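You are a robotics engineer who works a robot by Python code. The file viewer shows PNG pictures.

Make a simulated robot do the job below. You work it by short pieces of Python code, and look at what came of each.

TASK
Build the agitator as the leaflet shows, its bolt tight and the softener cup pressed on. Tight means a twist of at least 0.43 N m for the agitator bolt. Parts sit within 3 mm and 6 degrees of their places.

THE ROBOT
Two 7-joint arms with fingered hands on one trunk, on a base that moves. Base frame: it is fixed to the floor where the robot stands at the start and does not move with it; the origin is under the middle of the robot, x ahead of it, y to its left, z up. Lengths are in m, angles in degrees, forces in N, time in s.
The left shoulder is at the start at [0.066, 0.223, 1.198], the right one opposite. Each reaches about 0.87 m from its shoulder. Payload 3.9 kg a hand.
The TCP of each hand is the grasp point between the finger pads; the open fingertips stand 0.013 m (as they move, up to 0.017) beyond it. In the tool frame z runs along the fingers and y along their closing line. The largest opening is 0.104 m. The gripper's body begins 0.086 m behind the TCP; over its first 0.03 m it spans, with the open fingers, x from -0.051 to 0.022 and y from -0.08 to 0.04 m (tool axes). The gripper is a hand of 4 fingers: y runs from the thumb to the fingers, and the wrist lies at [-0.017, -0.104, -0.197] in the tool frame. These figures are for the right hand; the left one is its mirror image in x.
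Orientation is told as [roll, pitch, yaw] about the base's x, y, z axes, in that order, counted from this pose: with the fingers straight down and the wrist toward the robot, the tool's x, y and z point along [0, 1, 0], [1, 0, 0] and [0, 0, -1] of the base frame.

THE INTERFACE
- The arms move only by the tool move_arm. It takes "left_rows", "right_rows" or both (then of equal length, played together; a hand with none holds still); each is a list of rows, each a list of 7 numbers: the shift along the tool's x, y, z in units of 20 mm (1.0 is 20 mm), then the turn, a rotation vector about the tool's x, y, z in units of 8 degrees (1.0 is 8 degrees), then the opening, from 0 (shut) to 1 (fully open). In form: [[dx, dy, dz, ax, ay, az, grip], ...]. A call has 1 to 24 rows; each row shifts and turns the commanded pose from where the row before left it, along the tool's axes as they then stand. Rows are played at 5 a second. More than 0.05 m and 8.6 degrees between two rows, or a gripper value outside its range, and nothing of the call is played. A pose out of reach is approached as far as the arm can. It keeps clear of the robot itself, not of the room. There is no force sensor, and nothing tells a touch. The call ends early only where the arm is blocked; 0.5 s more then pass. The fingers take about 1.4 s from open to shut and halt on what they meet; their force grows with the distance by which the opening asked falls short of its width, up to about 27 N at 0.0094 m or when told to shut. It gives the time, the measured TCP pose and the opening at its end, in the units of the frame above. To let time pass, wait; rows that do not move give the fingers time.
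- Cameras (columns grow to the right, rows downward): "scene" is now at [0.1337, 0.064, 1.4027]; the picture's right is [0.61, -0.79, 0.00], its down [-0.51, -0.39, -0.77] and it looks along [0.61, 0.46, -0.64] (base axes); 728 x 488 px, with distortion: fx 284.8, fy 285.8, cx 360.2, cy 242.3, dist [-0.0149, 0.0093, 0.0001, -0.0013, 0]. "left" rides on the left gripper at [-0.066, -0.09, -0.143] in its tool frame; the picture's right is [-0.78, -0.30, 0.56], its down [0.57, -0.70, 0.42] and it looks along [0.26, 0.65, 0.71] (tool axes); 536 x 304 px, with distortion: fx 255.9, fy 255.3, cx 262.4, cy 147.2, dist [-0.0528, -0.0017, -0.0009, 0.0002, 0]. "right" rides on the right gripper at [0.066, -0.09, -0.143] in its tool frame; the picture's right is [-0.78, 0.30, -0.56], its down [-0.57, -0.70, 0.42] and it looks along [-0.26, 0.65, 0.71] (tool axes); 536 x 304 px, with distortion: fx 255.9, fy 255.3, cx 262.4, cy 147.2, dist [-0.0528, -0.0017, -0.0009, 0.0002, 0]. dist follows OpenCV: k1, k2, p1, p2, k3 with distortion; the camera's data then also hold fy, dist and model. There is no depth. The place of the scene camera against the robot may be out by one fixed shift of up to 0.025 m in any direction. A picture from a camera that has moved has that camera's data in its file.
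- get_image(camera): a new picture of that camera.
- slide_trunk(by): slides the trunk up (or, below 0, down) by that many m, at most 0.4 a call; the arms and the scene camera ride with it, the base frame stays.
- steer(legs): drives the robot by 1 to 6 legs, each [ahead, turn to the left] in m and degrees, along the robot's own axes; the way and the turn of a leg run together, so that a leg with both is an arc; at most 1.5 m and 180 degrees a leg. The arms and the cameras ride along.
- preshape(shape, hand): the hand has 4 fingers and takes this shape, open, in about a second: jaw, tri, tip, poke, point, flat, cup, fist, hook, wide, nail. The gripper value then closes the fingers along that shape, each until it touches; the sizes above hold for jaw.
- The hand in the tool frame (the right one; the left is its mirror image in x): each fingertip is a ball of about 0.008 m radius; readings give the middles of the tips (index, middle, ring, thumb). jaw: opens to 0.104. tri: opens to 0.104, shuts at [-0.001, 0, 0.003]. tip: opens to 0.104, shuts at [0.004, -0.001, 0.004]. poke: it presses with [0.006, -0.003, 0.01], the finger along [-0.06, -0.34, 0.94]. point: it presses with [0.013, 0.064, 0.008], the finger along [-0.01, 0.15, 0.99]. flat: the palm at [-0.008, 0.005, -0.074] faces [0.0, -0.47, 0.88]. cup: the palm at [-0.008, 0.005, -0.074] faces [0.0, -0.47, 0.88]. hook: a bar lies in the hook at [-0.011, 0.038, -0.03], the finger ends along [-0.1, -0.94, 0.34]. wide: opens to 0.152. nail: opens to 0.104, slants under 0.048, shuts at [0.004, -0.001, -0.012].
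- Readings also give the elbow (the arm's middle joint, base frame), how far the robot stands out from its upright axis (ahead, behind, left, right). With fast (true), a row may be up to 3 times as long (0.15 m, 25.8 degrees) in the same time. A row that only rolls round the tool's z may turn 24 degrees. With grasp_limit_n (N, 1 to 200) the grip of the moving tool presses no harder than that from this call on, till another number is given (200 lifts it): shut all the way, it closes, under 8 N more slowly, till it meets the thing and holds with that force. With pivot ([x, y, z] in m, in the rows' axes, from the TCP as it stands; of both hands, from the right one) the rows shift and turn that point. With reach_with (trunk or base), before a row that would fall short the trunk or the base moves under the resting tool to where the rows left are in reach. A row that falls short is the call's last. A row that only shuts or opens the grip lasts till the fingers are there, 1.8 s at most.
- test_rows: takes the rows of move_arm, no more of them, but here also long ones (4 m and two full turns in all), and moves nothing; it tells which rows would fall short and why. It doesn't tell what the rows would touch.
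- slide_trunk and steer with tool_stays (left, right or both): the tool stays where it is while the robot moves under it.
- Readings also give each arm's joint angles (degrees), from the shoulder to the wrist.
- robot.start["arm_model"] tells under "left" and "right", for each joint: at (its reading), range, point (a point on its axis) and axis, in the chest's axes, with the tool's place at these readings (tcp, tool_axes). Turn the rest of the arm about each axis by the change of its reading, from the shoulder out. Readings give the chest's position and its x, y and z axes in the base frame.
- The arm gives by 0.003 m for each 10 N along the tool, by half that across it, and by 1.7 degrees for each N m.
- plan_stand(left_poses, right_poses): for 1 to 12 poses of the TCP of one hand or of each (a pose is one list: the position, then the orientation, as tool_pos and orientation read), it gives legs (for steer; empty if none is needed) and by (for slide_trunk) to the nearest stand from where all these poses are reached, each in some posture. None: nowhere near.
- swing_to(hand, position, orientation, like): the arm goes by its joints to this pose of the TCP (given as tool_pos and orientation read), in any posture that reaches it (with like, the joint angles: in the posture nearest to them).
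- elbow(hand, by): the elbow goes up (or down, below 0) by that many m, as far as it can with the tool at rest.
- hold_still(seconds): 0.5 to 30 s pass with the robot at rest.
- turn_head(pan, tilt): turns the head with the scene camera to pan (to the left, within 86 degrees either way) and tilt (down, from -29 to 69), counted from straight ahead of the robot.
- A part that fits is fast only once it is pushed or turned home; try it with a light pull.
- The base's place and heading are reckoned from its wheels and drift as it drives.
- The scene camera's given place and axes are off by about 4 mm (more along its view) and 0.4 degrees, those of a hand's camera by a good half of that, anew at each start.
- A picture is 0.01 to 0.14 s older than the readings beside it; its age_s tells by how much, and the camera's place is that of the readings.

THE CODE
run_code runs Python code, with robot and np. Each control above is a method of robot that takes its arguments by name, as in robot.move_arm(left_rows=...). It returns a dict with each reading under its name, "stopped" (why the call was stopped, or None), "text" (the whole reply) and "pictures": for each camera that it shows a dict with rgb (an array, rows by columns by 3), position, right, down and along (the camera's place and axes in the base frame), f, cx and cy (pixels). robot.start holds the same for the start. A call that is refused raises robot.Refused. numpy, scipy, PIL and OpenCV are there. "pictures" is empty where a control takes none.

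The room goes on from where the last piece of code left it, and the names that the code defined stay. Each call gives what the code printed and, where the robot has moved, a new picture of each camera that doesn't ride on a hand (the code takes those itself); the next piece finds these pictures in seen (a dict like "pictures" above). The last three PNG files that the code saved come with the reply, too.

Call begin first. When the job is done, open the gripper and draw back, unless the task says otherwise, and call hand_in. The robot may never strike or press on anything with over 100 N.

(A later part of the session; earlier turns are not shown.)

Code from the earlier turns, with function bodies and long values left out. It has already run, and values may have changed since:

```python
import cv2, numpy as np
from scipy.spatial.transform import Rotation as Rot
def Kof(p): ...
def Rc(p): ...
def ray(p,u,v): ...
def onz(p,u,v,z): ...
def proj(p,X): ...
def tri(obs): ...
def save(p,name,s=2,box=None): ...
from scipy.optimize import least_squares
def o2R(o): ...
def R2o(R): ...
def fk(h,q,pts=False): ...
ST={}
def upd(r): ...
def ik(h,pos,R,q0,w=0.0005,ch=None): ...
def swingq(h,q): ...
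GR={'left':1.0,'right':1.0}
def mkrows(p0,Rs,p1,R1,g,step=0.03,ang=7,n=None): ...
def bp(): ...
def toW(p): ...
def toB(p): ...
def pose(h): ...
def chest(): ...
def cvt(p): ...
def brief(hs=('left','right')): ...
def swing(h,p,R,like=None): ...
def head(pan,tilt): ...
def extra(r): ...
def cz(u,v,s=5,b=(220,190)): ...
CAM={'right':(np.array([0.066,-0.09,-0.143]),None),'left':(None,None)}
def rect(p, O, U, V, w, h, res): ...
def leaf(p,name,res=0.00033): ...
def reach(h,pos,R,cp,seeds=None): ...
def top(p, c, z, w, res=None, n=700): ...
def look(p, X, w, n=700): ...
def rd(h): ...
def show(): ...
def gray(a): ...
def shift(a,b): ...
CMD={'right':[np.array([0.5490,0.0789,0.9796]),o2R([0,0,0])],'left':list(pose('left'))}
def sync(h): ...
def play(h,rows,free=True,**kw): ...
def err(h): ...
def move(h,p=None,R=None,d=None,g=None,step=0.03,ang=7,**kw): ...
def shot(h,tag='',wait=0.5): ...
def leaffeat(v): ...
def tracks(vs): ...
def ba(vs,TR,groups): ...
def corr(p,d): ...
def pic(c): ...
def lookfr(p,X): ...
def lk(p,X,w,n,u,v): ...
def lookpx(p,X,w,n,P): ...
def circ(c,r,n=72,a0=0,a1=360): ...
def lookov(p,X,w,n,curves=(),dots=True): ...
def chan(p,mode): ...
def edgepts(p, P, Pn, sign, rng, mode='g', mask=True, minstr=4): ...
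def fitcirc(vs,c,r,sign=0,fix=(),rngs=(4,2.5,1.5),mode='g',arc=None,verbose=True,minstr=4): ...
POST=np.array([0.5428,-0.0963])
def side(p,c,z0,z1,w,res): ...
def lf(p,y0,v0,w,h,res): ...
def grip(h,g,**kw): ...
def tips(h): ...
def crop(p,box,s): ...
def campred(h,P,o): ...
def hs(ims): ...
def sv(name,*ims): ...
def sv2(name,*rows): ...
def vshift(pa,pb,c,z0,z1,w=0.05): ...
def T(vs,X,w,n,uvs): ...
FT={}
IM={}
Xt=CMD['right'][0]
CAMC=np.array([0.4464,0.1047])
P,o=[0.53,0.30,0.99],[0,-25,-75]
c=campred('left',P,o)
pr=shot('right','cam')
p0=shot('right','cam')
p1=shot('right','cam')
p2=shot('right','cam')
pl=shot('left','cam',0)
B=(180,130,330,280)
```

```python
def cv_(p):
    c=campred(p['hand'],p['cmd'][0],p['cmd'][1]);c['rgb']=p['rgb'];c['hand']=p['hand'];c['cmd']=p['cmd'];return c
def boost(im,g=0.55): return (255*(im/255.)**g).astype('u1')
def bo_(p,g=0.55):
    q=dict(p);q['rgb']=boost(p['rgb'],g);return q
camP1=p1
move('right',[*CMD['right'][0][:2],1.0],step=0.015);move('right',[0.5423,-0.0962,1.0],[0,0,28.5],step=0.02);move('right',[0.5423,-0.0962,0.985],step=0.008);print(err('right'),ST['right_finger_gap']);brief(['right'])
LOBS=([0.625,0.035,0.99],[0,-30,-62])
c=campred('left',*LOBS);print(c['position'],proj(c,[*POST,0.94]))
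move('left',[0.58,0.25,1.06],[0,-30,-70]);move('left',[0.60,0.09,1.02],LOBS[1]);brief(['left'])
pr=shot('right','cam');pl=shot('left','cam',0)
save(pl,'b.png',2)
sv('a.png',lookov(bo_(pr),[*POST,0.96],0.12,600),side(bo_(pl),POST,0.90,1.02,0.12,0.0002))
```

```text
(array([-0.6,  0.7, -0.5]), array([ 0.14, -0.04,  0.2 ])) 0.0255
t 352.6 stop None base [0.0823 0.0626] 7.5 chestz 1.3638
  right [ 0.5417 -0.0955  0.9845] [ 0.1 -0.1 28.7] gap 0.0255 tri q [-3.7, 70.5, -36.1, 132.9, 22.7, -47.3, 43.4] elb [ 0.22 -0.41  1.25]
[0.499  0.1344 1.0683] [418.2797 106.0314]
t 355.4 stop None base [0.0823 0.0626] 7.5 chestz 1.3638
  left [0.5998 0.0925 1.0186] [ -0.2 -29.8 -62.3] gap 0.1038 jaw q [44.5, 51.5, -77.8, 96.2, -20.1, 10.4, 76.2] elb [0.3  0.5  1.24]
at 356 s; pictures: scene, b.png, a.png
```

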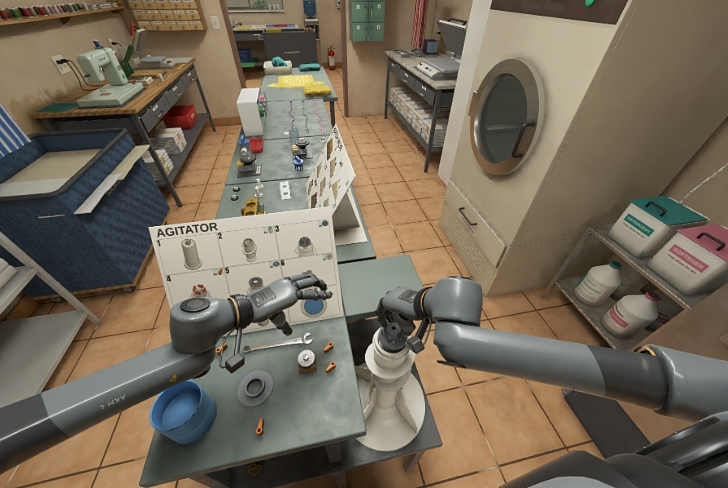

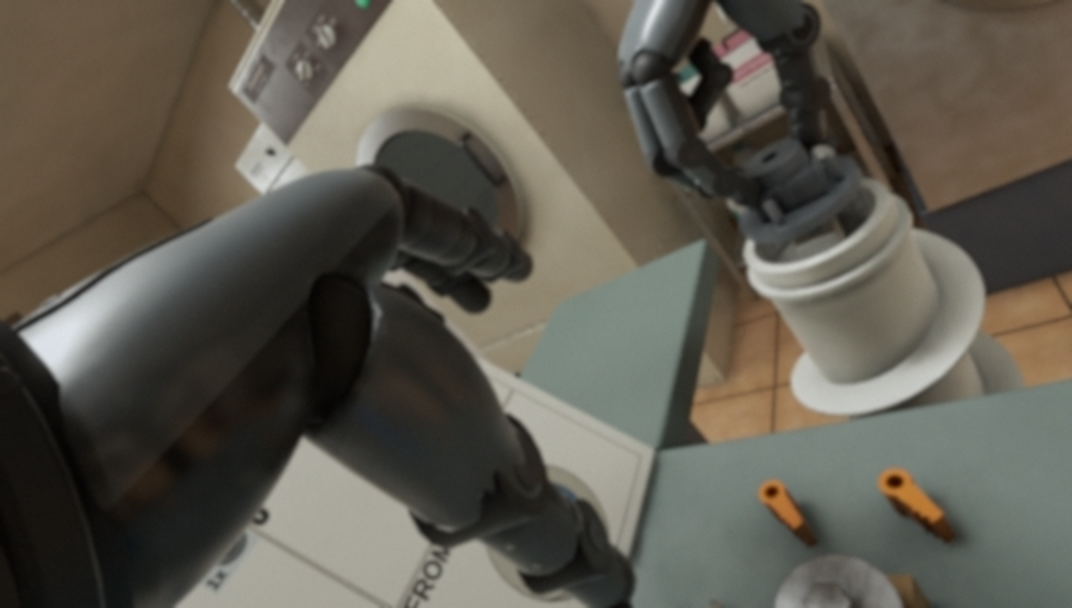

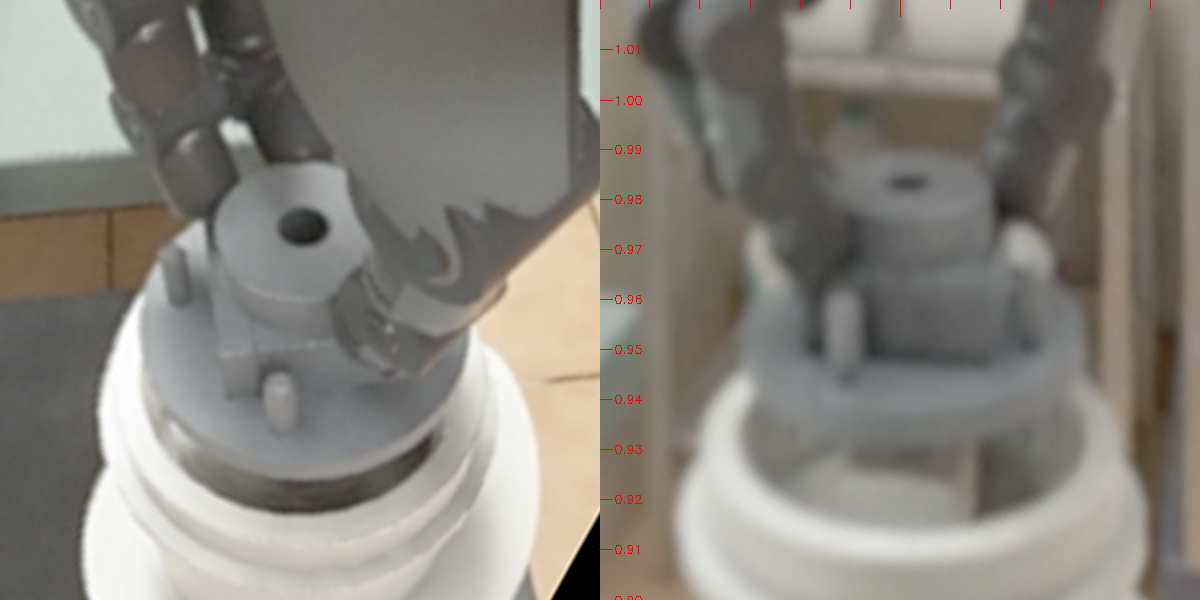

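```python
Xv=[*POST,0.96]
def oz(p,X,w,n,u,v,z): return onz(*lk(p,X,w,n,u,v),z)
def sidepx(p,c,z0,z1,w,res,u,v):
    d=np.r_[np.array(c[:2])-p['position'][:2],0];d/=np.linalg.norm(d);U=np.cross(d,[0,0,1.])
    uv=proj(p,np.r_[c[:2],z1]-U*w/2+U*(u+.5)*res-np.array([0,0,1.])*(v+.5)*res);return (p,uv[0],uv[1])
hh,e=tri([lk(pr,Xv,.12,600,303,227),sidepx(pl,POST,.9,1.02,.12,.0002,307,182)]);print(hh,e)
for uv in[(279,382),(168,248)]:
    d=oz(pr,Xv,.12,600,*uv,hh[2]-0.0125)-hh;print(np.hypot(*d[:2]),np.degrees(np.arctan2(d[1],d[0])))
d=oz(pr,Xv,.12,600,218,356,hh[2]-0.0125)-hh;print('corner',np.hypot(*d[:2]),np.degrees(np.arctan2(d[1],d[0])))
print(tri([lk(pr,Xv,.12,600,168,248),sidepx(pl,POST,.9,1.02,.12,.0002,244,292)]))
r1=fitcirc([pr],[*POST,0.937],0.0345,+1,fix='zr',arc=(140,220));r2=fitcirc([pl],[*POST,0.937],0.0345,+1,fix='zr',arc=(90,270))
d1=fitcirc([pr],[*hh[:2],hh[2]-0.027],0.0333,+1,fix='zr',arc=(100,240))
sv('a.png',lookov(bo_(pr),Xv,0.12,700,[circ(r1[:3],r1[3],36),circ(d1[:3],d1[3],36)]),lookov(bo_(pl),Xv,0.12,700,[circ(r2[:3],r2[3],36),circ(d1[:3],d1[3],36)]))
```

```text
[ 0.5418 -0.0968  0.9838] [0.0005, 0.0005]
0.024675131796905607 164.32568660009332
0.026600156323390592 72.71423191072957
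corner 0.024359587254707323 135.3552982134247
(array([ 0.548 , -0.0715,  0.9724]), [0.0007, 0.0007])
circ [ 0.541  -0.0961  0.937   0.0345] med res px 0.1 n 72
circ [ 0.5396 -0.0934  0.937   0.0345] med res px 0.11 n 72
circ [ 0.5415 -0.097   0.9568  0.0333] med res px 0.16 n 41
at 356 s; pictures: a.png
```

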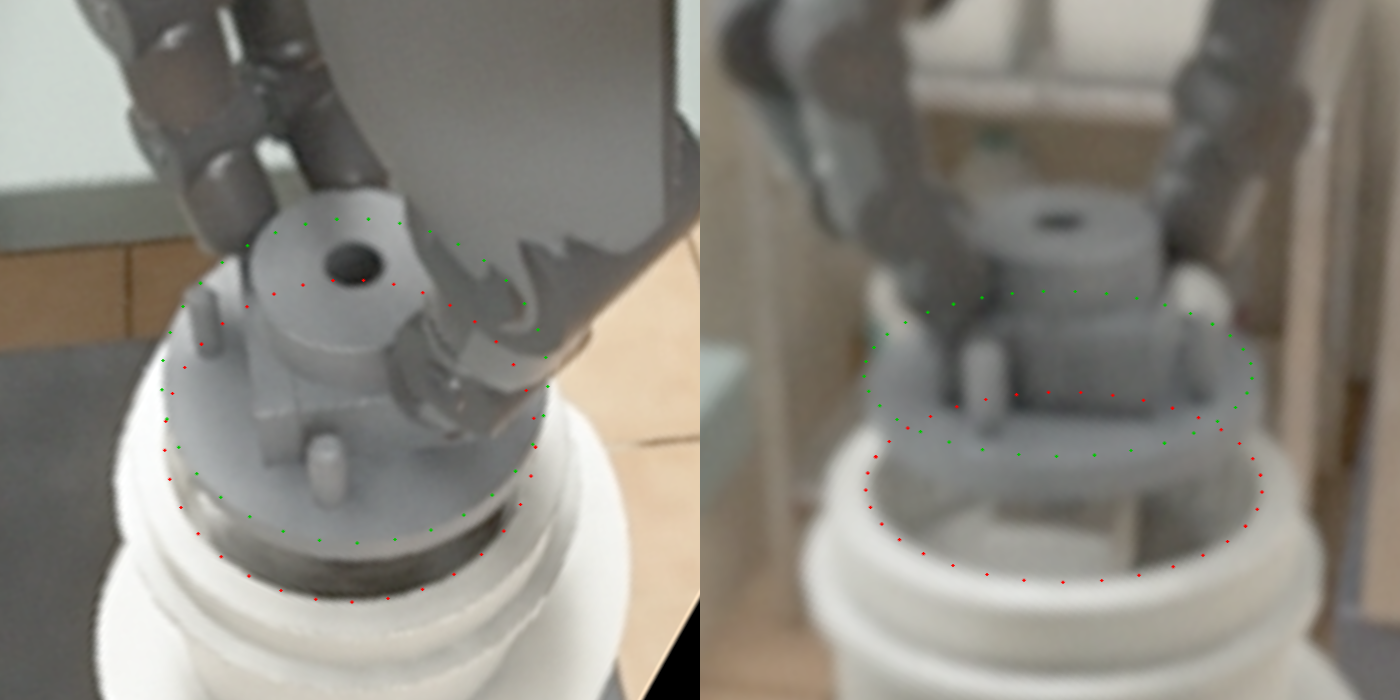

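```python
move('right',d=[0,0.0005,0],R=[0,0,27.7]);move('right',d=[0,0,-0.011],step=0.004)
def inh(pa,pb,box=(215,170,275,225)):
    return shift(crop(pa,box,4),crop(pb,box,4))/4
pref=shot('right','cam')
for k in range(8):
    move('right',d=[0,0,-0.003]);p=shot('right','cam',0.5);s=inh(pref,p)
    print(CMD['right'][0][2].round(4),err('right'),ST['right_finger_gap'],s)
    if np.linalg.norm(s)>1.5 or err('right')[0][2]>2.8: break
pl=shot('left','cam',0)
sv('a.png',lookov(bo_(p),[*POST,0.94],0.12,600),side(bo_(pl),POST,0.90,1.02,0.12,0.0002))
```

```text
0.971 (array([-0.4, -0.4,  0.1]), array([ 0.27, -0.08,  0.2 ])) 0.0255 [-0.0025  0.0043]
0.968 (array([-1.1, -0.2,  0.6]), array([ 0.27, -0.08,  0.2 ])) 0.0255 [0.0243 0.0045]
0.965 (array([ 0.1, -0.1,  0.7]), array([ 0.27, -0.08,  0.2 ])) 0.0255 [-0.0004  0.0081]
0.962 (array([ 0.1, -0.2,  0.9]), array([ 0.27, -0.08,  0.2 ])) 0.0255 [ 0.0359 -0.2002]
0.959 (array([-0.7, -0.7, -0.3]), array([ 0.27, -0.08,  0.2 ])) 0.0255 [ 0.0042 -0.2267]
0.956 (array([ 0.9, -0.2, -0.7]), array([0.22, 0.  , 0.2 ])) 0.0255 [-0.0259 -0.2147]
0.953 (array([ 0.8, -1.5, -0. ]), array([0.22, 0.  , 0.2 ])) 0.0255 [-0.0651 -0.1048]
0.95 (array([-0.3,  0.4,  0.3]), array([ 0.27, -0.08,  0.2 ])) 0.0255 [-0.1005 -0.1008]
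at 366 s; pictures: scene, a.png
```

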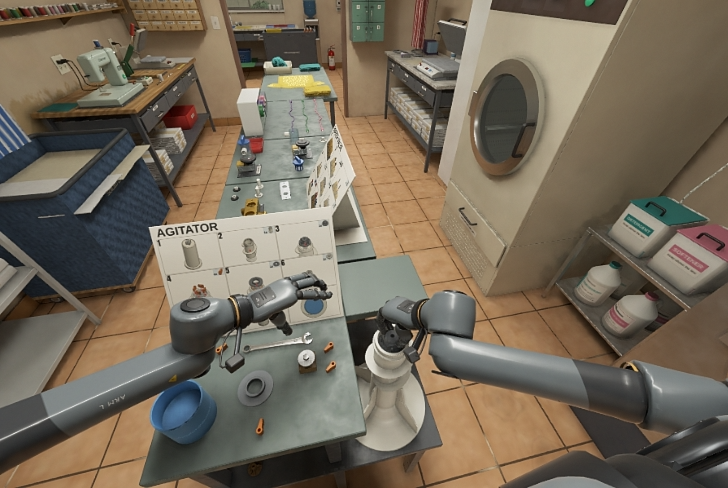

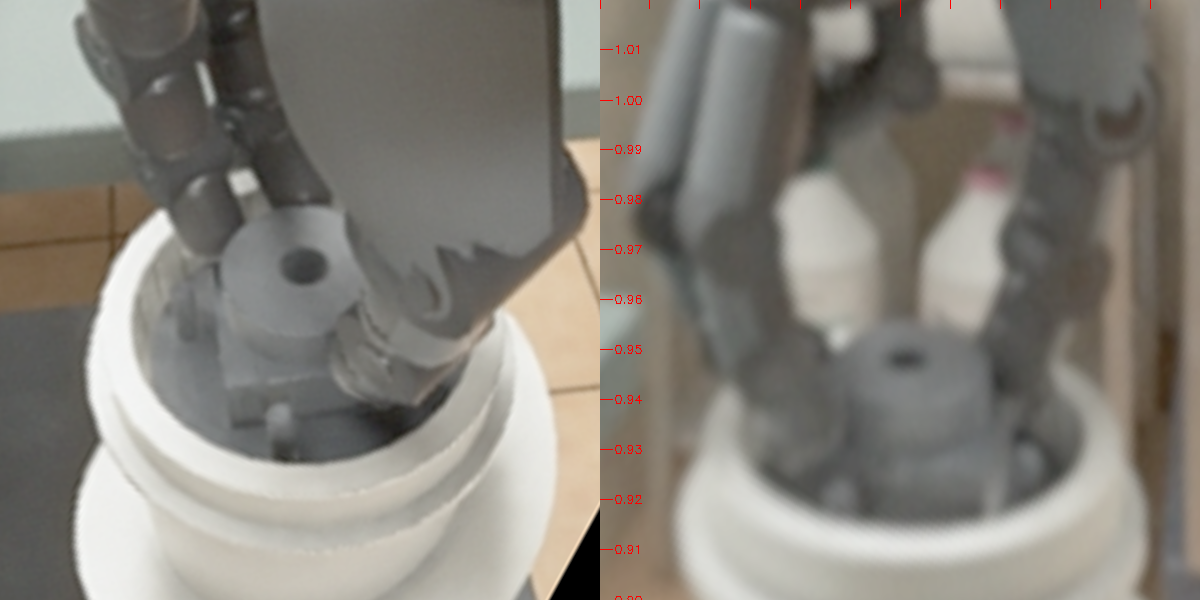

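```python
for k in range(2):
    move('right',d=[0,0,-0.0015]);p=shot('right','cam',0.5);print(CMD['right'][0][2].round(4),err('right'),inh(pref,p),fitcirc([cv_(p)],[*POST,0.937],0.0345,+1,fix='zr',arc=(110,220),verbose=False))
move('right',d=[0,0,0.002]);grip('right',0.36);upd(robot.hold_still(seconds=0.5));move('right',d=[0,0,0.05],step=0.01)
pl=shot('left','cam',0)
V=[]
for P,o in [([0.55,-0.17,0.985],[0,0,40]),([0.575,-0.17,0.985],[0,0,0]),([0.52,-0.15,0.985],[0,-10,0])]:
    move('right',P,o);V.append(shot('right','camin'))
ai=fitcirc(V,[*POST,0.937],0.0345,+1);ch=fitcirc(V,[*POST,0.949],0.0046,+1,rngs=(2.5,1.5,1))
Xv=[*POST,0.935]
sv('a.png',*[lookov(v,Xv,0.1,520,[circ(ai[:3],ai[3],36),circ(ch[:3],ch[3],12)]) for v in V]);VC=V
```

```text
0.9485 (array([ 0.6, -0.3,  1.3]), array([ 0.27, -0.08,  0.2 ])) [-0.0762 -0.021 ] [ 0.5413 -0.0951  0.937   0.0345]
0.947 (array([ 0.5, -0.1,  2.4]), array([ 0.23, -0.22,  0.2 ])) [-0.0452  0.168 ] [ 0.5407 -0.0953  0.937   0.0345]
circ [ 0.5436 -0.0948  0.9346  0.0348] med res px 0.31 n 177
circ [ 0.5441 -0.0956  0.9468  0.0046] med res px 0.29 n 162
at 377 s; pictures: scene, a.png
```

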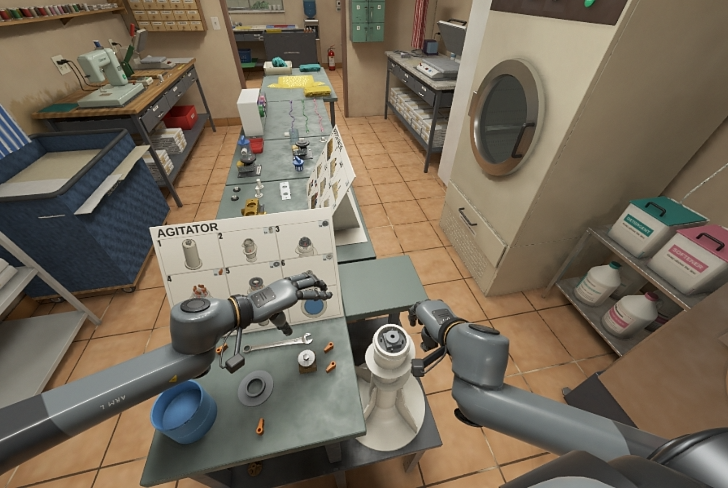

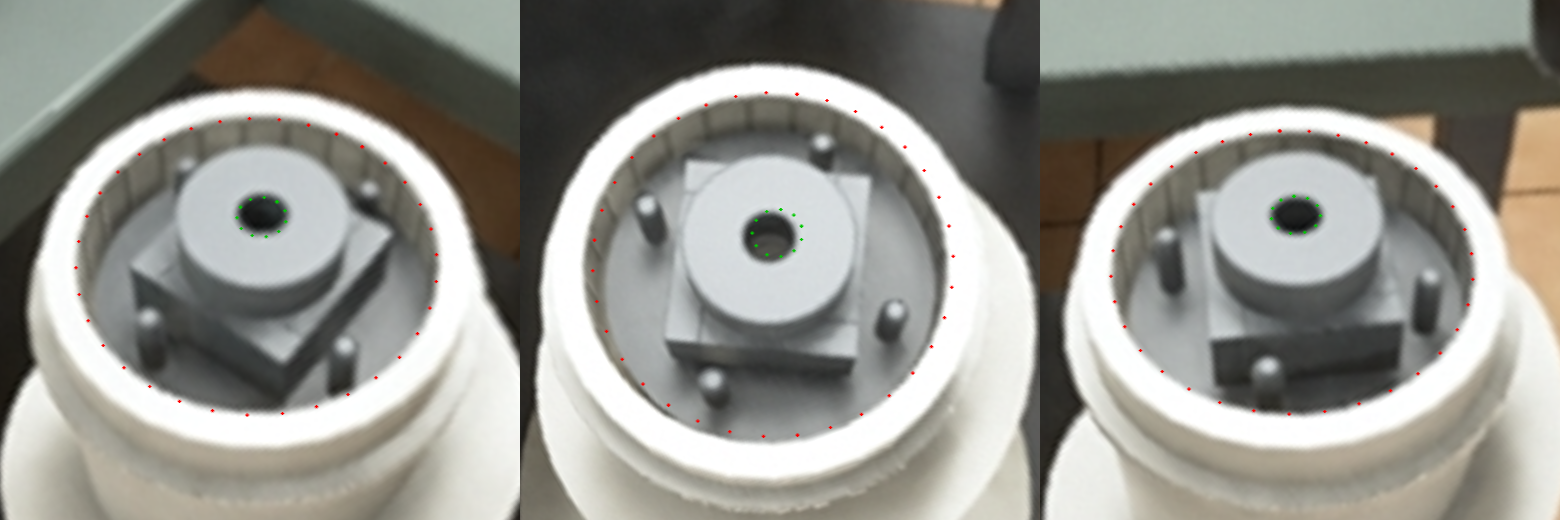

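```python
move('right',[0.56,-0.30,1.05],[0,-10,0])
LN=np.array([1,0.0113,-0.5762]);LN/=np.linalg.norm(LN);LU2=np.array([0.0113,-1,0]);LU2/=np.linalg.norm(LU2);LV2=np.cross(LN,LU2);print(LV2)
def onleaf(y,z): return np.array([0.1494+0.5762*z-0.0113*y,y,z])
def lf2(p,c,w,h,res): return rect(p,c-LU2*w/2-LV2*h/2,LU2,LV2,w,h,res)
def handpts(h,P,o):
    R=o2R(o);s=1 if h=='right' else -1
    L=np.array([[.012,.068,.012],[-.035,.068,.01],[0,-.069,.012],[.025,.07,-.06],[-.051,.07,-.06],[.025,-.06,-.06],[-.05,-.05,-.12],[.066,-.09,-.143],[-.017,-.104,-.197]])*[s,1,1]
    return np.array(P)+L@R.T
P4=onleaf(0.348,0.98)
for o in ([0,-20,25],[0,-15,35],[0,-25,40]):
    R=o2R(o);M=R@CAM['left'][1];d=M@np.array([(440-262)/256,(130-147)/256,1]);d/=np.linalg.norm(d)
    C=P4-d*0.10;P=C-R@CAM['left'][0];print(o,'view angle',np.degrees(np.arccos(d@LN)),P,C,reach('left',P,R,chest()[0]));print(handpts('left',P,o))
```

```text
[-0.4992 -0.0056 -0.8665]
[0, -20, 25] view angle 14.080022223541034 [0.7296 0.4564 0.9464] [0.6381 0.3424 1.0491] [ 15.4207  48.5657 -38.3064  82.4649 -11.5413 -44.9858  85.1555]
[[0.7963 0.4742 0.9584]
 [0.7758 0.5165 0.9603]
 [0.6746 0.4307 0.9116]
 [0.7812 0.4528 1.0268]
 [0.7491 0.5217 1.0268]
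 [0.6705 0.4012 0.9823]
 [0.6287 0.4645 1.0421]
 [0.6365 0.3401 1.05  ]
 [0.5728 0.402  1.096 ]]
[0, -15, 35] view angle 20.532377136562122 [0.7079 0.4563 0.941 ] [0.6453 0.3336 1.0547] [ 15.4449  46.9237 -37.6145  85.7077  -6.3528 -57.6371  85.9217]
[[0.7711 0.4859 0.947 ]
 [0.7438 0.5241 0.949 ]
 [0.6559 0.4198 0.9116]
 [0.7649 0.4657 1.0171]
 [0.7213 0.5279 1.0171]
 [0.6621 0.3937 0.9835]
 [0.6142 0.4517 1.044 ]
 [0.6442 0.3311 1.0559]
 [0.5741 0.3833 1.1044]]
[0, -25, 40] view angle 18.957240428500654 [0.703  0.4594 0.9521] [0.6376 0.3202 1.0429] [ 14.1697  46.1855 -40.5142  85.5426 -20.7981 -62.5527  98.5539]
[[0.7618 0.4931 0.9699]
 [0.7309 0.5286 0.9718]
 [0.6589 0.4225 0.912 ]
 [0.7482 0.4648 1.036 ]
 [0.6994 0.523  1.036 ]
 [0.6579 0.389  0.9811]
 [0.5973 0.436  1.0397]
 [0.6366 0.3176 1.0437]
 [0.5561 0.3584 1.0867]]
at 378 s; pictures: scene
```

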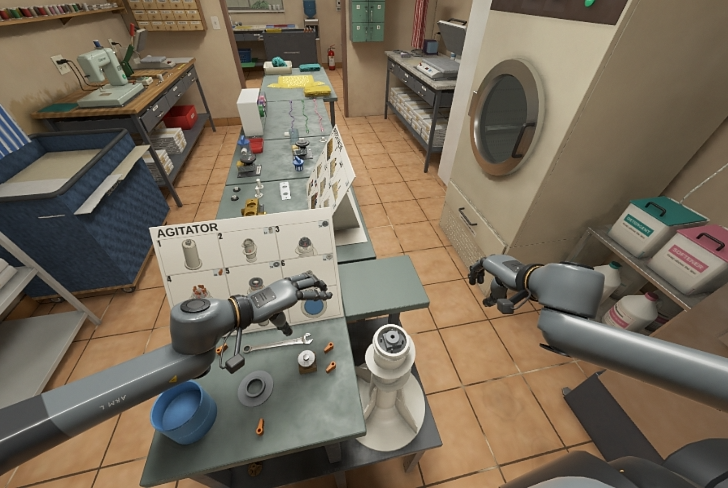

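```python
move('left',[0.56,0.35,1.08],[0,-20,-10]);move('left',[0.60,0.49,1.05],[0,-15,35]);move('left',[0.685,0.475,0.965],step=0.02);print(err('left'))
a=shot('left','leaf')
move('left',[0.735,0.48,1.045],step=0.02);b=shot('left','leaf')
sv('a.png',lf2(a,P4,0.07,0.07,0.0001),lf2(b,onleaf(0.35,1.07),0.07,0.07,0.0001))
save(a,'b.png',2)
```

```text
(array([ 0.8,  0.9, -1. ]), array([-0.04,  0.22, -0.17]))
at 387 s; pictures: scene, a.png, b.png
```

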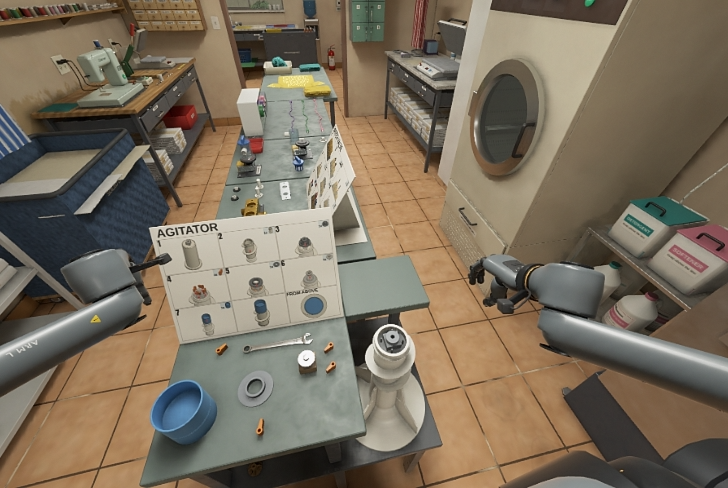

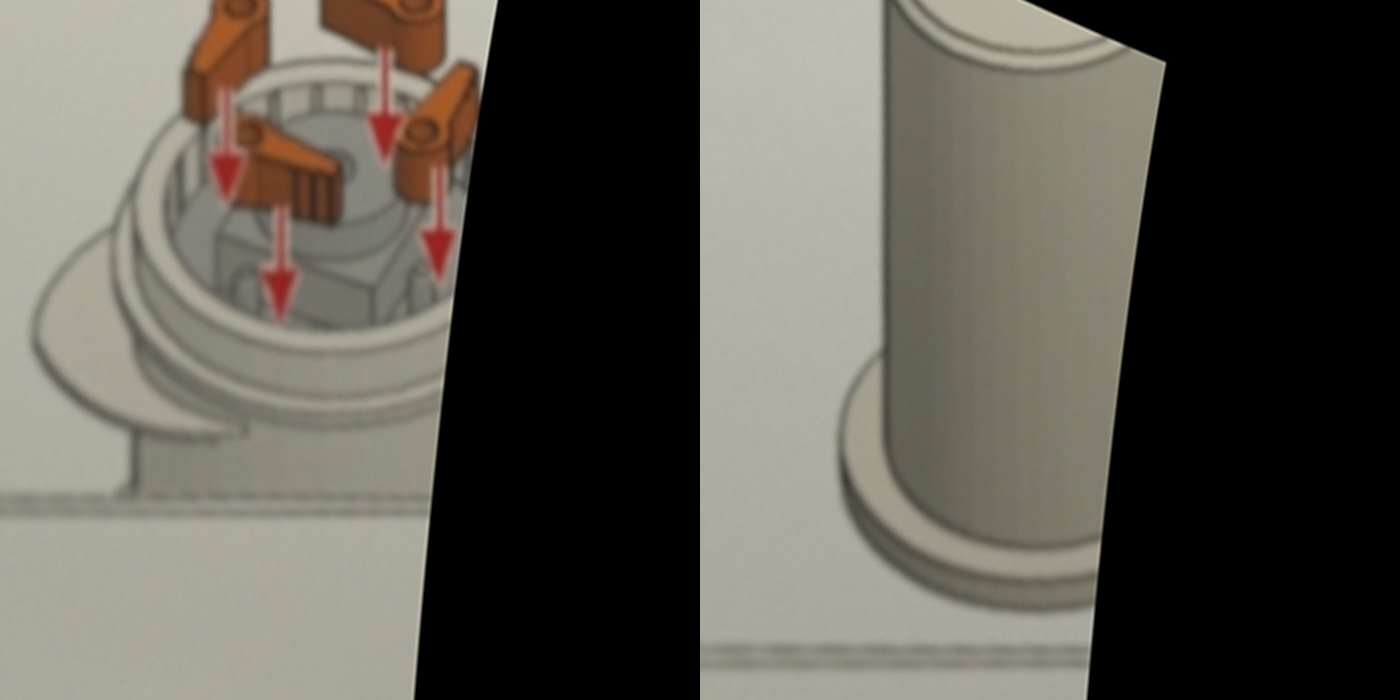

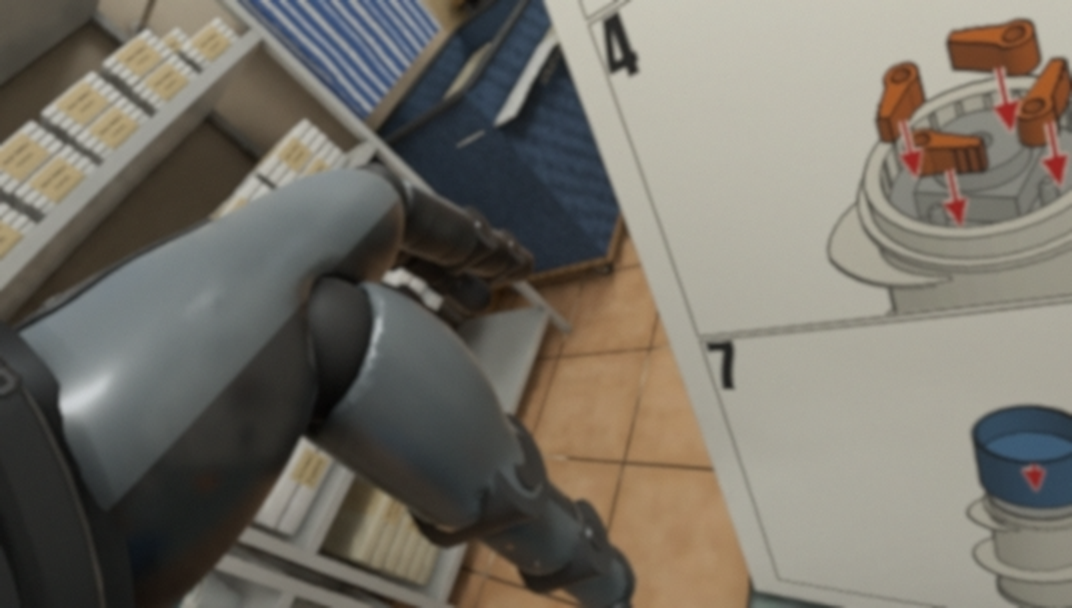

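```python
move('left',[0.70,0.478,0.985],[0,-20,20],step=0.02);print(handpts('left',CMD['left'][0],[0,-20,20]))
a=shot('left','leaf');LF4=a
P4=onleaf(0.35,0.993)
sv('a.png',lf2(a,P4,0.06,0.06,0.00006))
move('left',[0.60,0.49,1.05],[0,-15,10]);move('left',[0.56,0.50,1.10],[0,-15,0])
```

```text
[[0.768  0.49   0.997 ]
 [0.7513 0.5339 0.9989]
 [0.6429 0.4572 0.9501]
 [0.7511 0.47   1.0653]
 [0.7251 0.5414 1.0653]
 [0.6363 0.4282 1.0209]
 [0.6002 0.4949 1.0807]
 [0.5971 0.3703 1.0886]
 [0.539  0.4375 1.1345]]
at 391 s; pictures: scene, a.png
```

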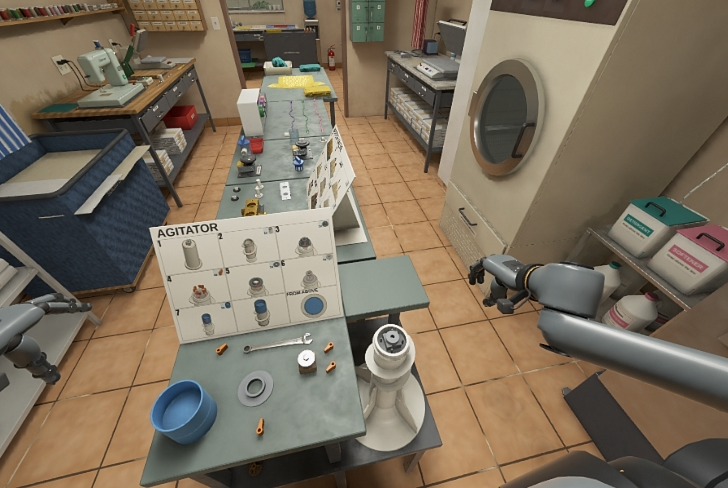

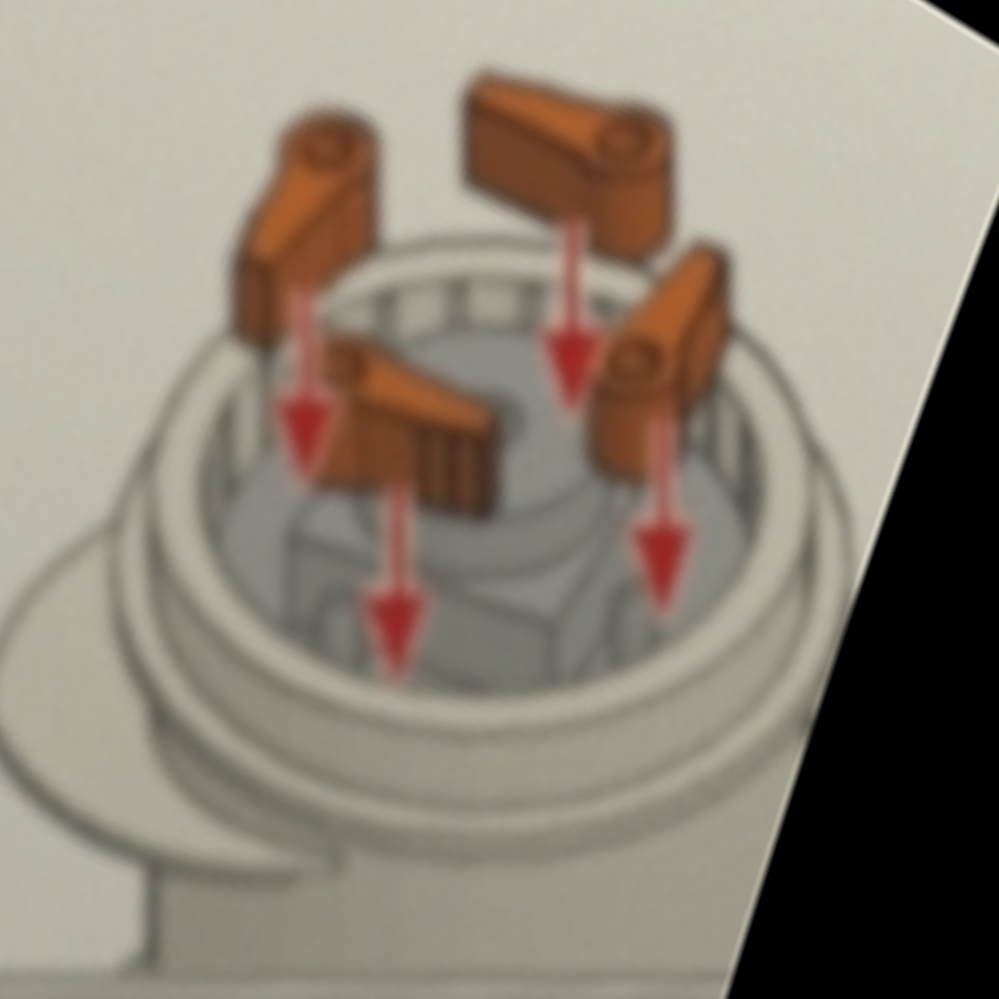

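```python
A0=np.array([0.5422,-0.0960]);ZR=0.9365;ZH=0.9487
MOD={'ri':0.0347,'ro':0.0405,'rh':0.0155,'rb':0.0046}
def reg(p,use=('ri','ro','rh','rb'),rngs=(4,2,1.2),verbose=True,aug=(-0.0004,0.0005),prior=1.5,mask=None):
    q=dict(p);C0=np.array(p['position']);x=np.zeros(5)
    spec={'ri':(ZR,+1,(0,355)),'ro':(ZR,-1,(-75,75)),'rh':(ZH,-1,(100,260)),'rb':(ZH,+1,(0,355))}
    b=np.degrees(np.arctan2(*(A0-C0[:2])[::-1]))
    def cur(k,x,dr=0):
        z,sg,(a0,a1)=spec[k];c=A0+(np.array(aug)+x[3:5]*1e-3 if k in('ri','ro') else 0)
        return circ([*c,z],MOD[k]+dr,24 if k=='rb' else 72 if k=='ri' else 36,b+a0,b+a1)-x[:3]*1e-3
    for rng in rngs:
        D=[]
        for k in use:
            e,n,ok,st=edgepts(p,cur(k,x),cur(k,x,1e-3),spec[k][1],min(rng,3),minstr=6)
            if mask is not None:
                ee=np.clip(e.round().astype(int),0,[535,303]);ok&=mask[ee[:,1],ee[:,0]]>0
            D.append((k,e,n,ok))
        def f(x): return np.concatenate([((proj(p,cur(k,x))-e)*n).sum(1)[ok]/0.25 for k,e,n,ok in D]+[x[:3]/prior,x[3:]/0.4])
        s=least_squares(f,x,loss='cauchy',f_scale=1.5);x=s.x
    q['position']=C0+x[:3]*1e-3;q['regx']=x
    if verbose:
        d=np.r_[A0,ZR]-C0;d/=np.linalg.norm(d)
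        print('reg',x.round(2),'along',(x[:3]@d).round(2),'res',[(k,int(ok.sum()),round(float(np.median(((proj(p,cur(k,x))-e)*n).sum(1)[ok])),2) if ok.any() else None) for k,e,n,ok in D])
    return q
VR=[reg(v) for v in VC]
Xv=[*POST,0.935]
PINuv={'left':[(187,167),(127,204),(128,237)],'near':[(149,318),(192,378),(229,367)],'right':[(343,346),(372,309),(387,279)],'far':[(369,190),(302,143),None]}
PIN={}
for k,uvs in PINuv.items():
    X,e=tri([(vr,*lk(v,Xv,.1,520,*uv)[1:]) for v,vr,uv in zip(VC,VR,uvs) if uv]);PIN[k]=X;d=X[:2]-A0;print(k,X,e,np.hypot(*d),np.degrees(np.arctan2(d[1],d[0])))
for uvs in([(133,260),(147,340),(173,338)],[(285,361),(335,359),(362,323)],[(391,232),(351,178),(336,180)]):
    X,e=tri([(vr,*lk(v,Xv,.1,520,*uv)[1:]) for v,vr,uv in zip(VC,VR,uvs) if uv]);d=X[:2]-A0;print(X,e,np.hypot(*d),np.degrees(np.arctan2(d[1],d[0])))
sv('a.png',*[top(v,A0,0.9355,0.08,n=520) for v in VR])
```

```text
reg [-0.33  1.15 -1.57  0.56  0.81] along 1.56 res [('ri', 72, 0.4), ('ro', 36, -0.31), ('rh', 36, -0.2), ('rb', 24, 0.05)]
reg [ 0.19 -1.54 -0.35  0.21  0.28] along 0.33 res [('ri', 72, 0.11), ('ro', 31, -0.92), ('rh', 36, -0.09), ('rb', 24, -0.21)]
reg [ 0.37 -0.37 -0.16  0.77  0.25] along 0.38 res [('ri', 72, 0.51), ('ro', 36, -0.29), ('rh', 36, -0.1), ('rb', 24, 0.0)]
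left [ 0.5497 -0.0712  0.9364] [0.0003, 0.0005, 0.0004] 0.02588083379731794 73.22403798716282
near [ 0.5179 -0.089   0.9367] [0.0001, 0.0002, 0.0003] 0.025320109925588315 163.91722458677467
right [ 0.5356 -0.1201  0.9362] [0.0001, 0.0002, 0.0001] 0.025013999215170685 -105.28946818742193
far [ 0.5675 -0.1029  0.9363] [0.0001, 0.0001] 0.026191675438885273 -15.225471845248032
[ 0.5236 -0.0796  0.9393] [0.0008, 0.0003, 0.0005] 0.02476354564526934 138.62399025265455
[ 0.5254 -0.1142  0.9372] [0.0006, 0.0004, 0.0003] 0.024763191749874226 -132.77158967313898
[ 0.5605 -0.1131  0.9379] [0.0004, 0.0003, 0.0005] 0.0250504303372886 -43.18630954854546
at 391 s; pictures: a.png
```

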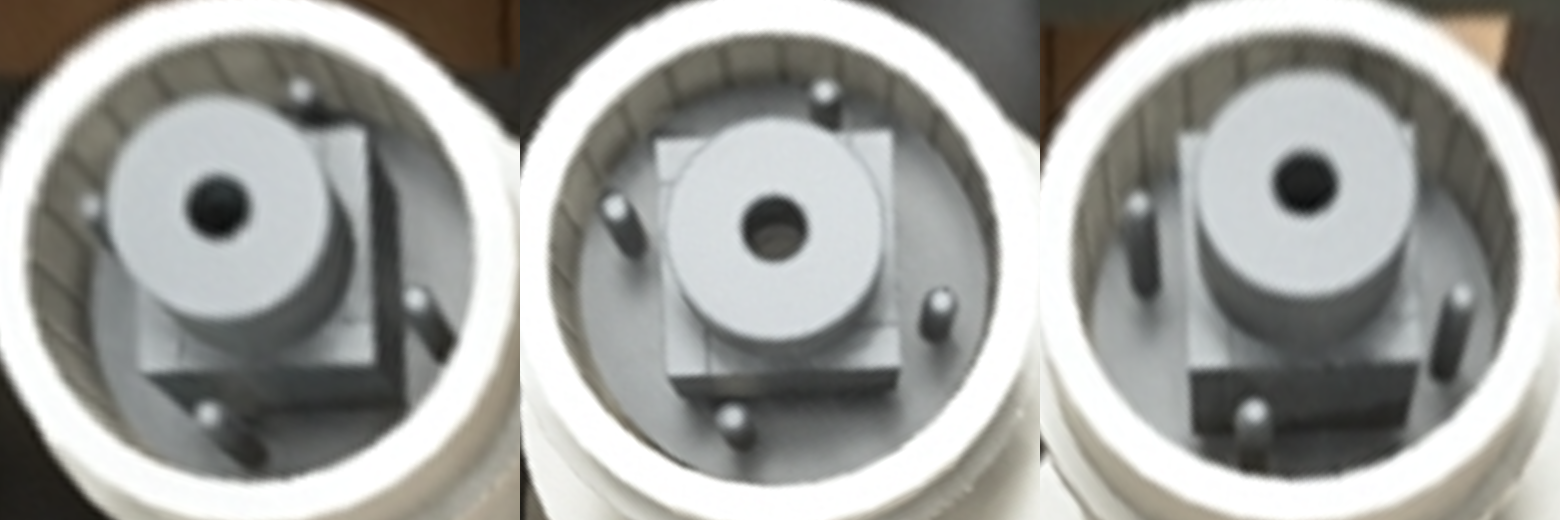

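```python
PC=np.array([0.5426,-0.0959]);PINS={k:PC+0.0256*np.array([np.cos(np.radians(a)),np.sin(np.radians(a))]) for k,a in dict(far=-15.8,left=74.2,near=164.2,right=254.2).items()};ZP=0.9363
def dogmodel(h,tau,R=None):
    # top outline, hole, bottom outline; h = hole centre on the top face
    t=np.radians(np.linspace(48,312,16));boss=np.c_[6.2*np.cos(t),6.2*np.sin(t)]
    s=np.linspace(0,1,7)[:,None];a=np.array([4.3,4.5])*(1-s)+np.array([21.3,2.5])*s
    out=np.vstack([boss,a,a*[1,-1],[[21.3,0]]]);t=np.radians(np.arange(0,360,40));hole=3.15*np.c_[np.cos(t),np.sin(t)]
    Rz=Rot.from_euler('z',tau,degrees=True).as_matrix();Rz=Rz if R is None else R@Rz
    f=lambda a,z:np.array(h)+np.c_[a,np.full(len(a),z)]@Rz.T*1e-3
    return [f(np.vstack([out,hole]),0),f(out,-14)]
def pinch_pose(hole,tau,rev=False,h='right'):
    # TCP xy and yaw for a lengthwise pinch
    s=1 if h=='right' else -1
    psi=tau-s*11.2-(0 if rev else 180);psi=(psi+180)%360-180
    mid=np.array(hole[:2])+0.00755*np.array([np.cos(np.radians(tau)),np.sin(np.radians(tau))])
    return mid-(o2R([0,0,psi])@np.array([s*0.0045,-0.0007,0]))[:2],psi
upd(robot.preshape(shape='tip',hand='right'));GR['right']=1
hC=np.array([0.5285,0.0495,0.895]);tC=127.5
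xy,psi=pinch_pose(hC,tC);print(xy,psi)
move('right',[0.55,-0.1,1.03],[0,0,-30],g=0.36);move('right',[*xy,1.0],[0,0,psi]);move('right',[*xy,0.93],step=0.015);print(err('right'));brief(['right'])
Rt=CMD['right'][1]
W=[shot('right','pick')]
move('right',d=Rt@[-0.025,0,0]);W.append(shot('right','pick'))
move('right',d=Rt@[0,-0.03,0]);W.append(shot('right','pick'))
move('right',[*xy,0.93])
sv('a.png',*[lookov(bo_(cv_(v),0.7),hC,0.06,520,dogmodel(hC,tC)) for v in W])
```

```text
[0.5202 0.0529] -63.7
(array([-0. , -1.2,  0.1]), array([0.13, 0.18, 0.1 ]))
t 398.0 stop None base [0.0823 0.0626] 7.5 chestz 1.3652
  right [0.5202 0.0516 0.9301] [ -0.1   0.2 -63.6] gap 0.0378 tip q [58.6, 31.0, -94.1, 108.1, 47.6, -107.8, 167.0] elb [ 0.45 -0.19  1.24]
at 403 s; pictures: scene, a.png
```

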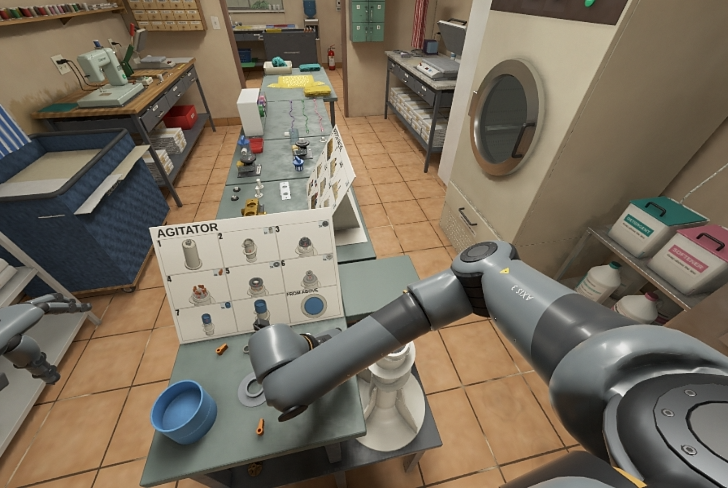

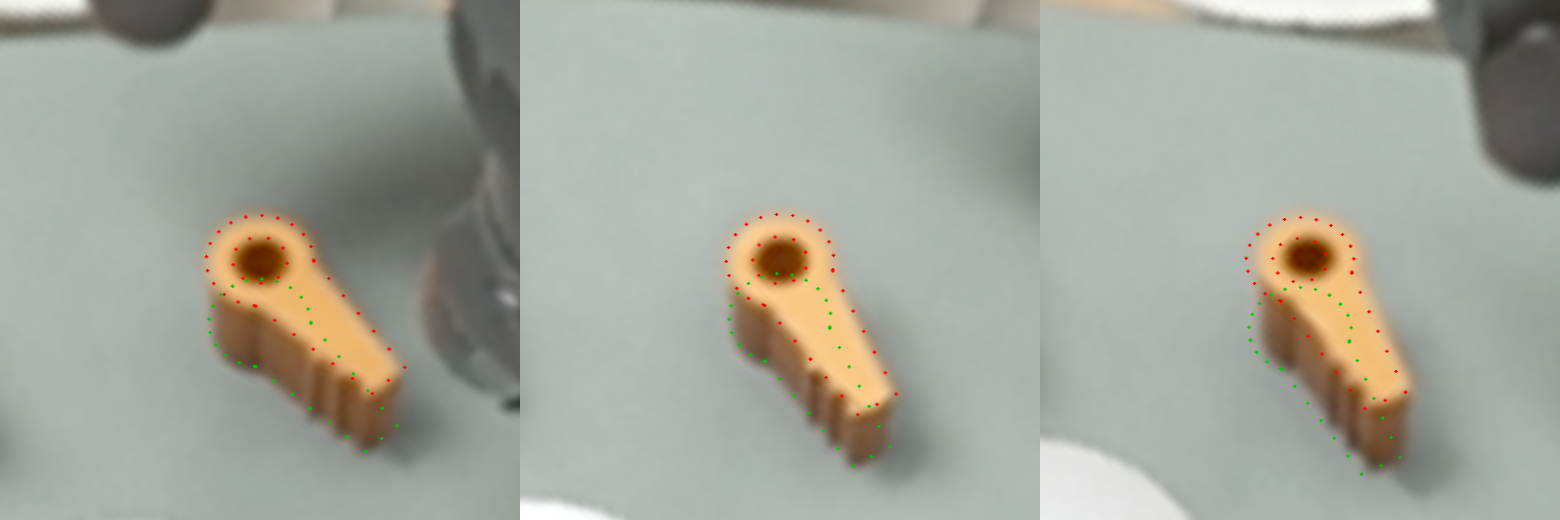

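```python
def holefit(p,h,r=0.00315,verbose=False):
    return fitcirc([p],h,r,+1,fix='zr',rngs=(2.5,1.5,1),verbose=verbose)[:3]
move('right',[*xy,0.901],step=0.006);W=[]
for k in range(9):
    p=shot('right','pick');W.append(p);hh=holefit(cv_(p),hC if k==0 else hh)
    print(CMD['right'][0][2].round(4),err('right')[0],((hh-hC)*1e3).round(2))
    if k==0:h0=hh
    if np.linalg.norm(hh-h0)>0.0009: break
    move('right',d=[0,0,-0.001])
sv('a.png',*[lookov(bo_(cv_(v),0.7),hC,0.06,520,dogmodel(hC,tC)) for v in (W[0],W[-1])])
```

```text
0.901 [ 1.3 -1.5 -0.9] [-1.18 -0.6   0.  ]
0.9 [-0.7  0.7 -2.5] [-1.27 -0.81  0.  ]
0.899 [ 1.1 -0.3 -1.3] [-1.21 -0.11  0.  ]
0.898 [-1.7 -1.6 -1. ] [-0.58 -0.2   0.  ]
0.897 [-0.6 -1.3 -0.6] [-0.63 -0.51  0.  ]
0.896 [-0.5 -0.8 -1.3] [-0.8  -0.76  0.  ]
0.895 [-0.6 -0.9 -0.3] [-0.7   0.07  0.  ]
0.894 [-1.  -0.9  1. ] [-0.76 -0.21  0.  ]
0.893 [-0.3 -0.5 -0.2] [-0.89  0.53  0.  ]
at 413 s; pictures: scene, a.png
```

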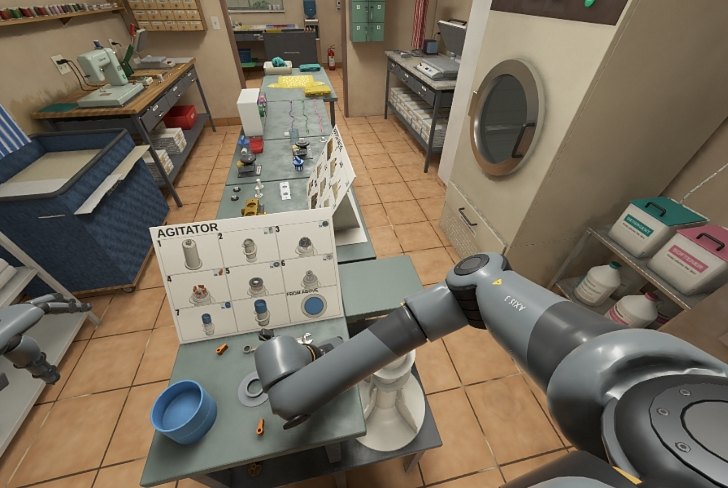

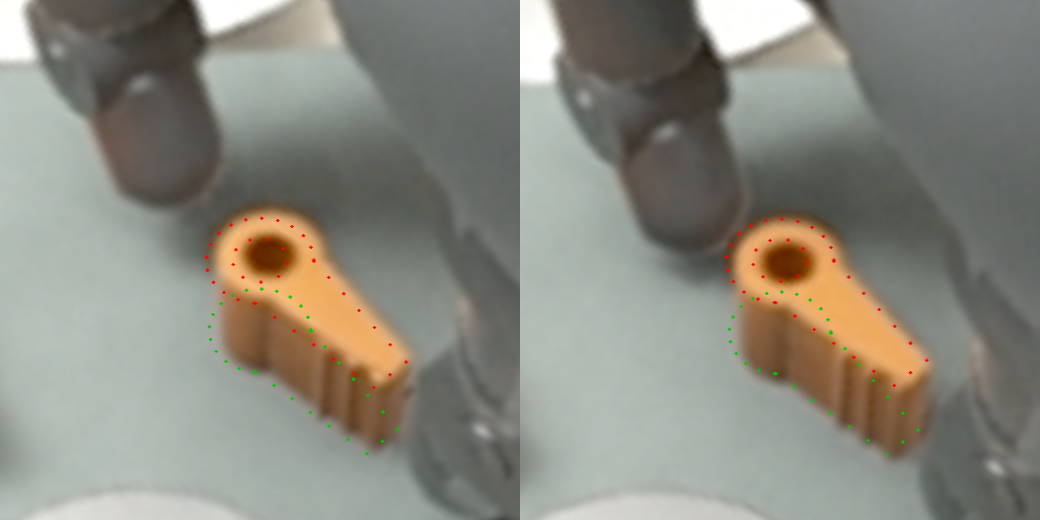

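```python
for k in range(3):
    move('right',d=[0,0,-0.001]);p=shot('right','pick');W.append(p);hh=holefit(cv_(p),hh)
    print(CMD['right'][0][2].round(4),err('right'),((hh-hC)*1e3).round(2),(tips('right')[[0,3]]*1e3).round(1).tolist())
    if hh[1]-hC[1]>0.0015:break
sv('a.png',*[crop(bo_(v,0.7),(200,140,310,250),5) for v in (W[0],W[-4],W[-1])])
```

```text
0.892 (array([-0.2, -0.3,  0.8]), array([ 0.13, -0.05,  0.1 ])) [-0.79  1.13  0.  ] [[8.7, 25.0, 4.0], [0.4, -27.2, 2.7]]
0.891 (array([-0.4, -0.4,  2.5]), array([-0.05, -0.36,  0.1 ])) [-0.42  1.7   0.  ] [[8.3, 26.2, 5.4], [0.1, -28.3, 3.2]]
at 415 s; pictures: scene, a.png
```

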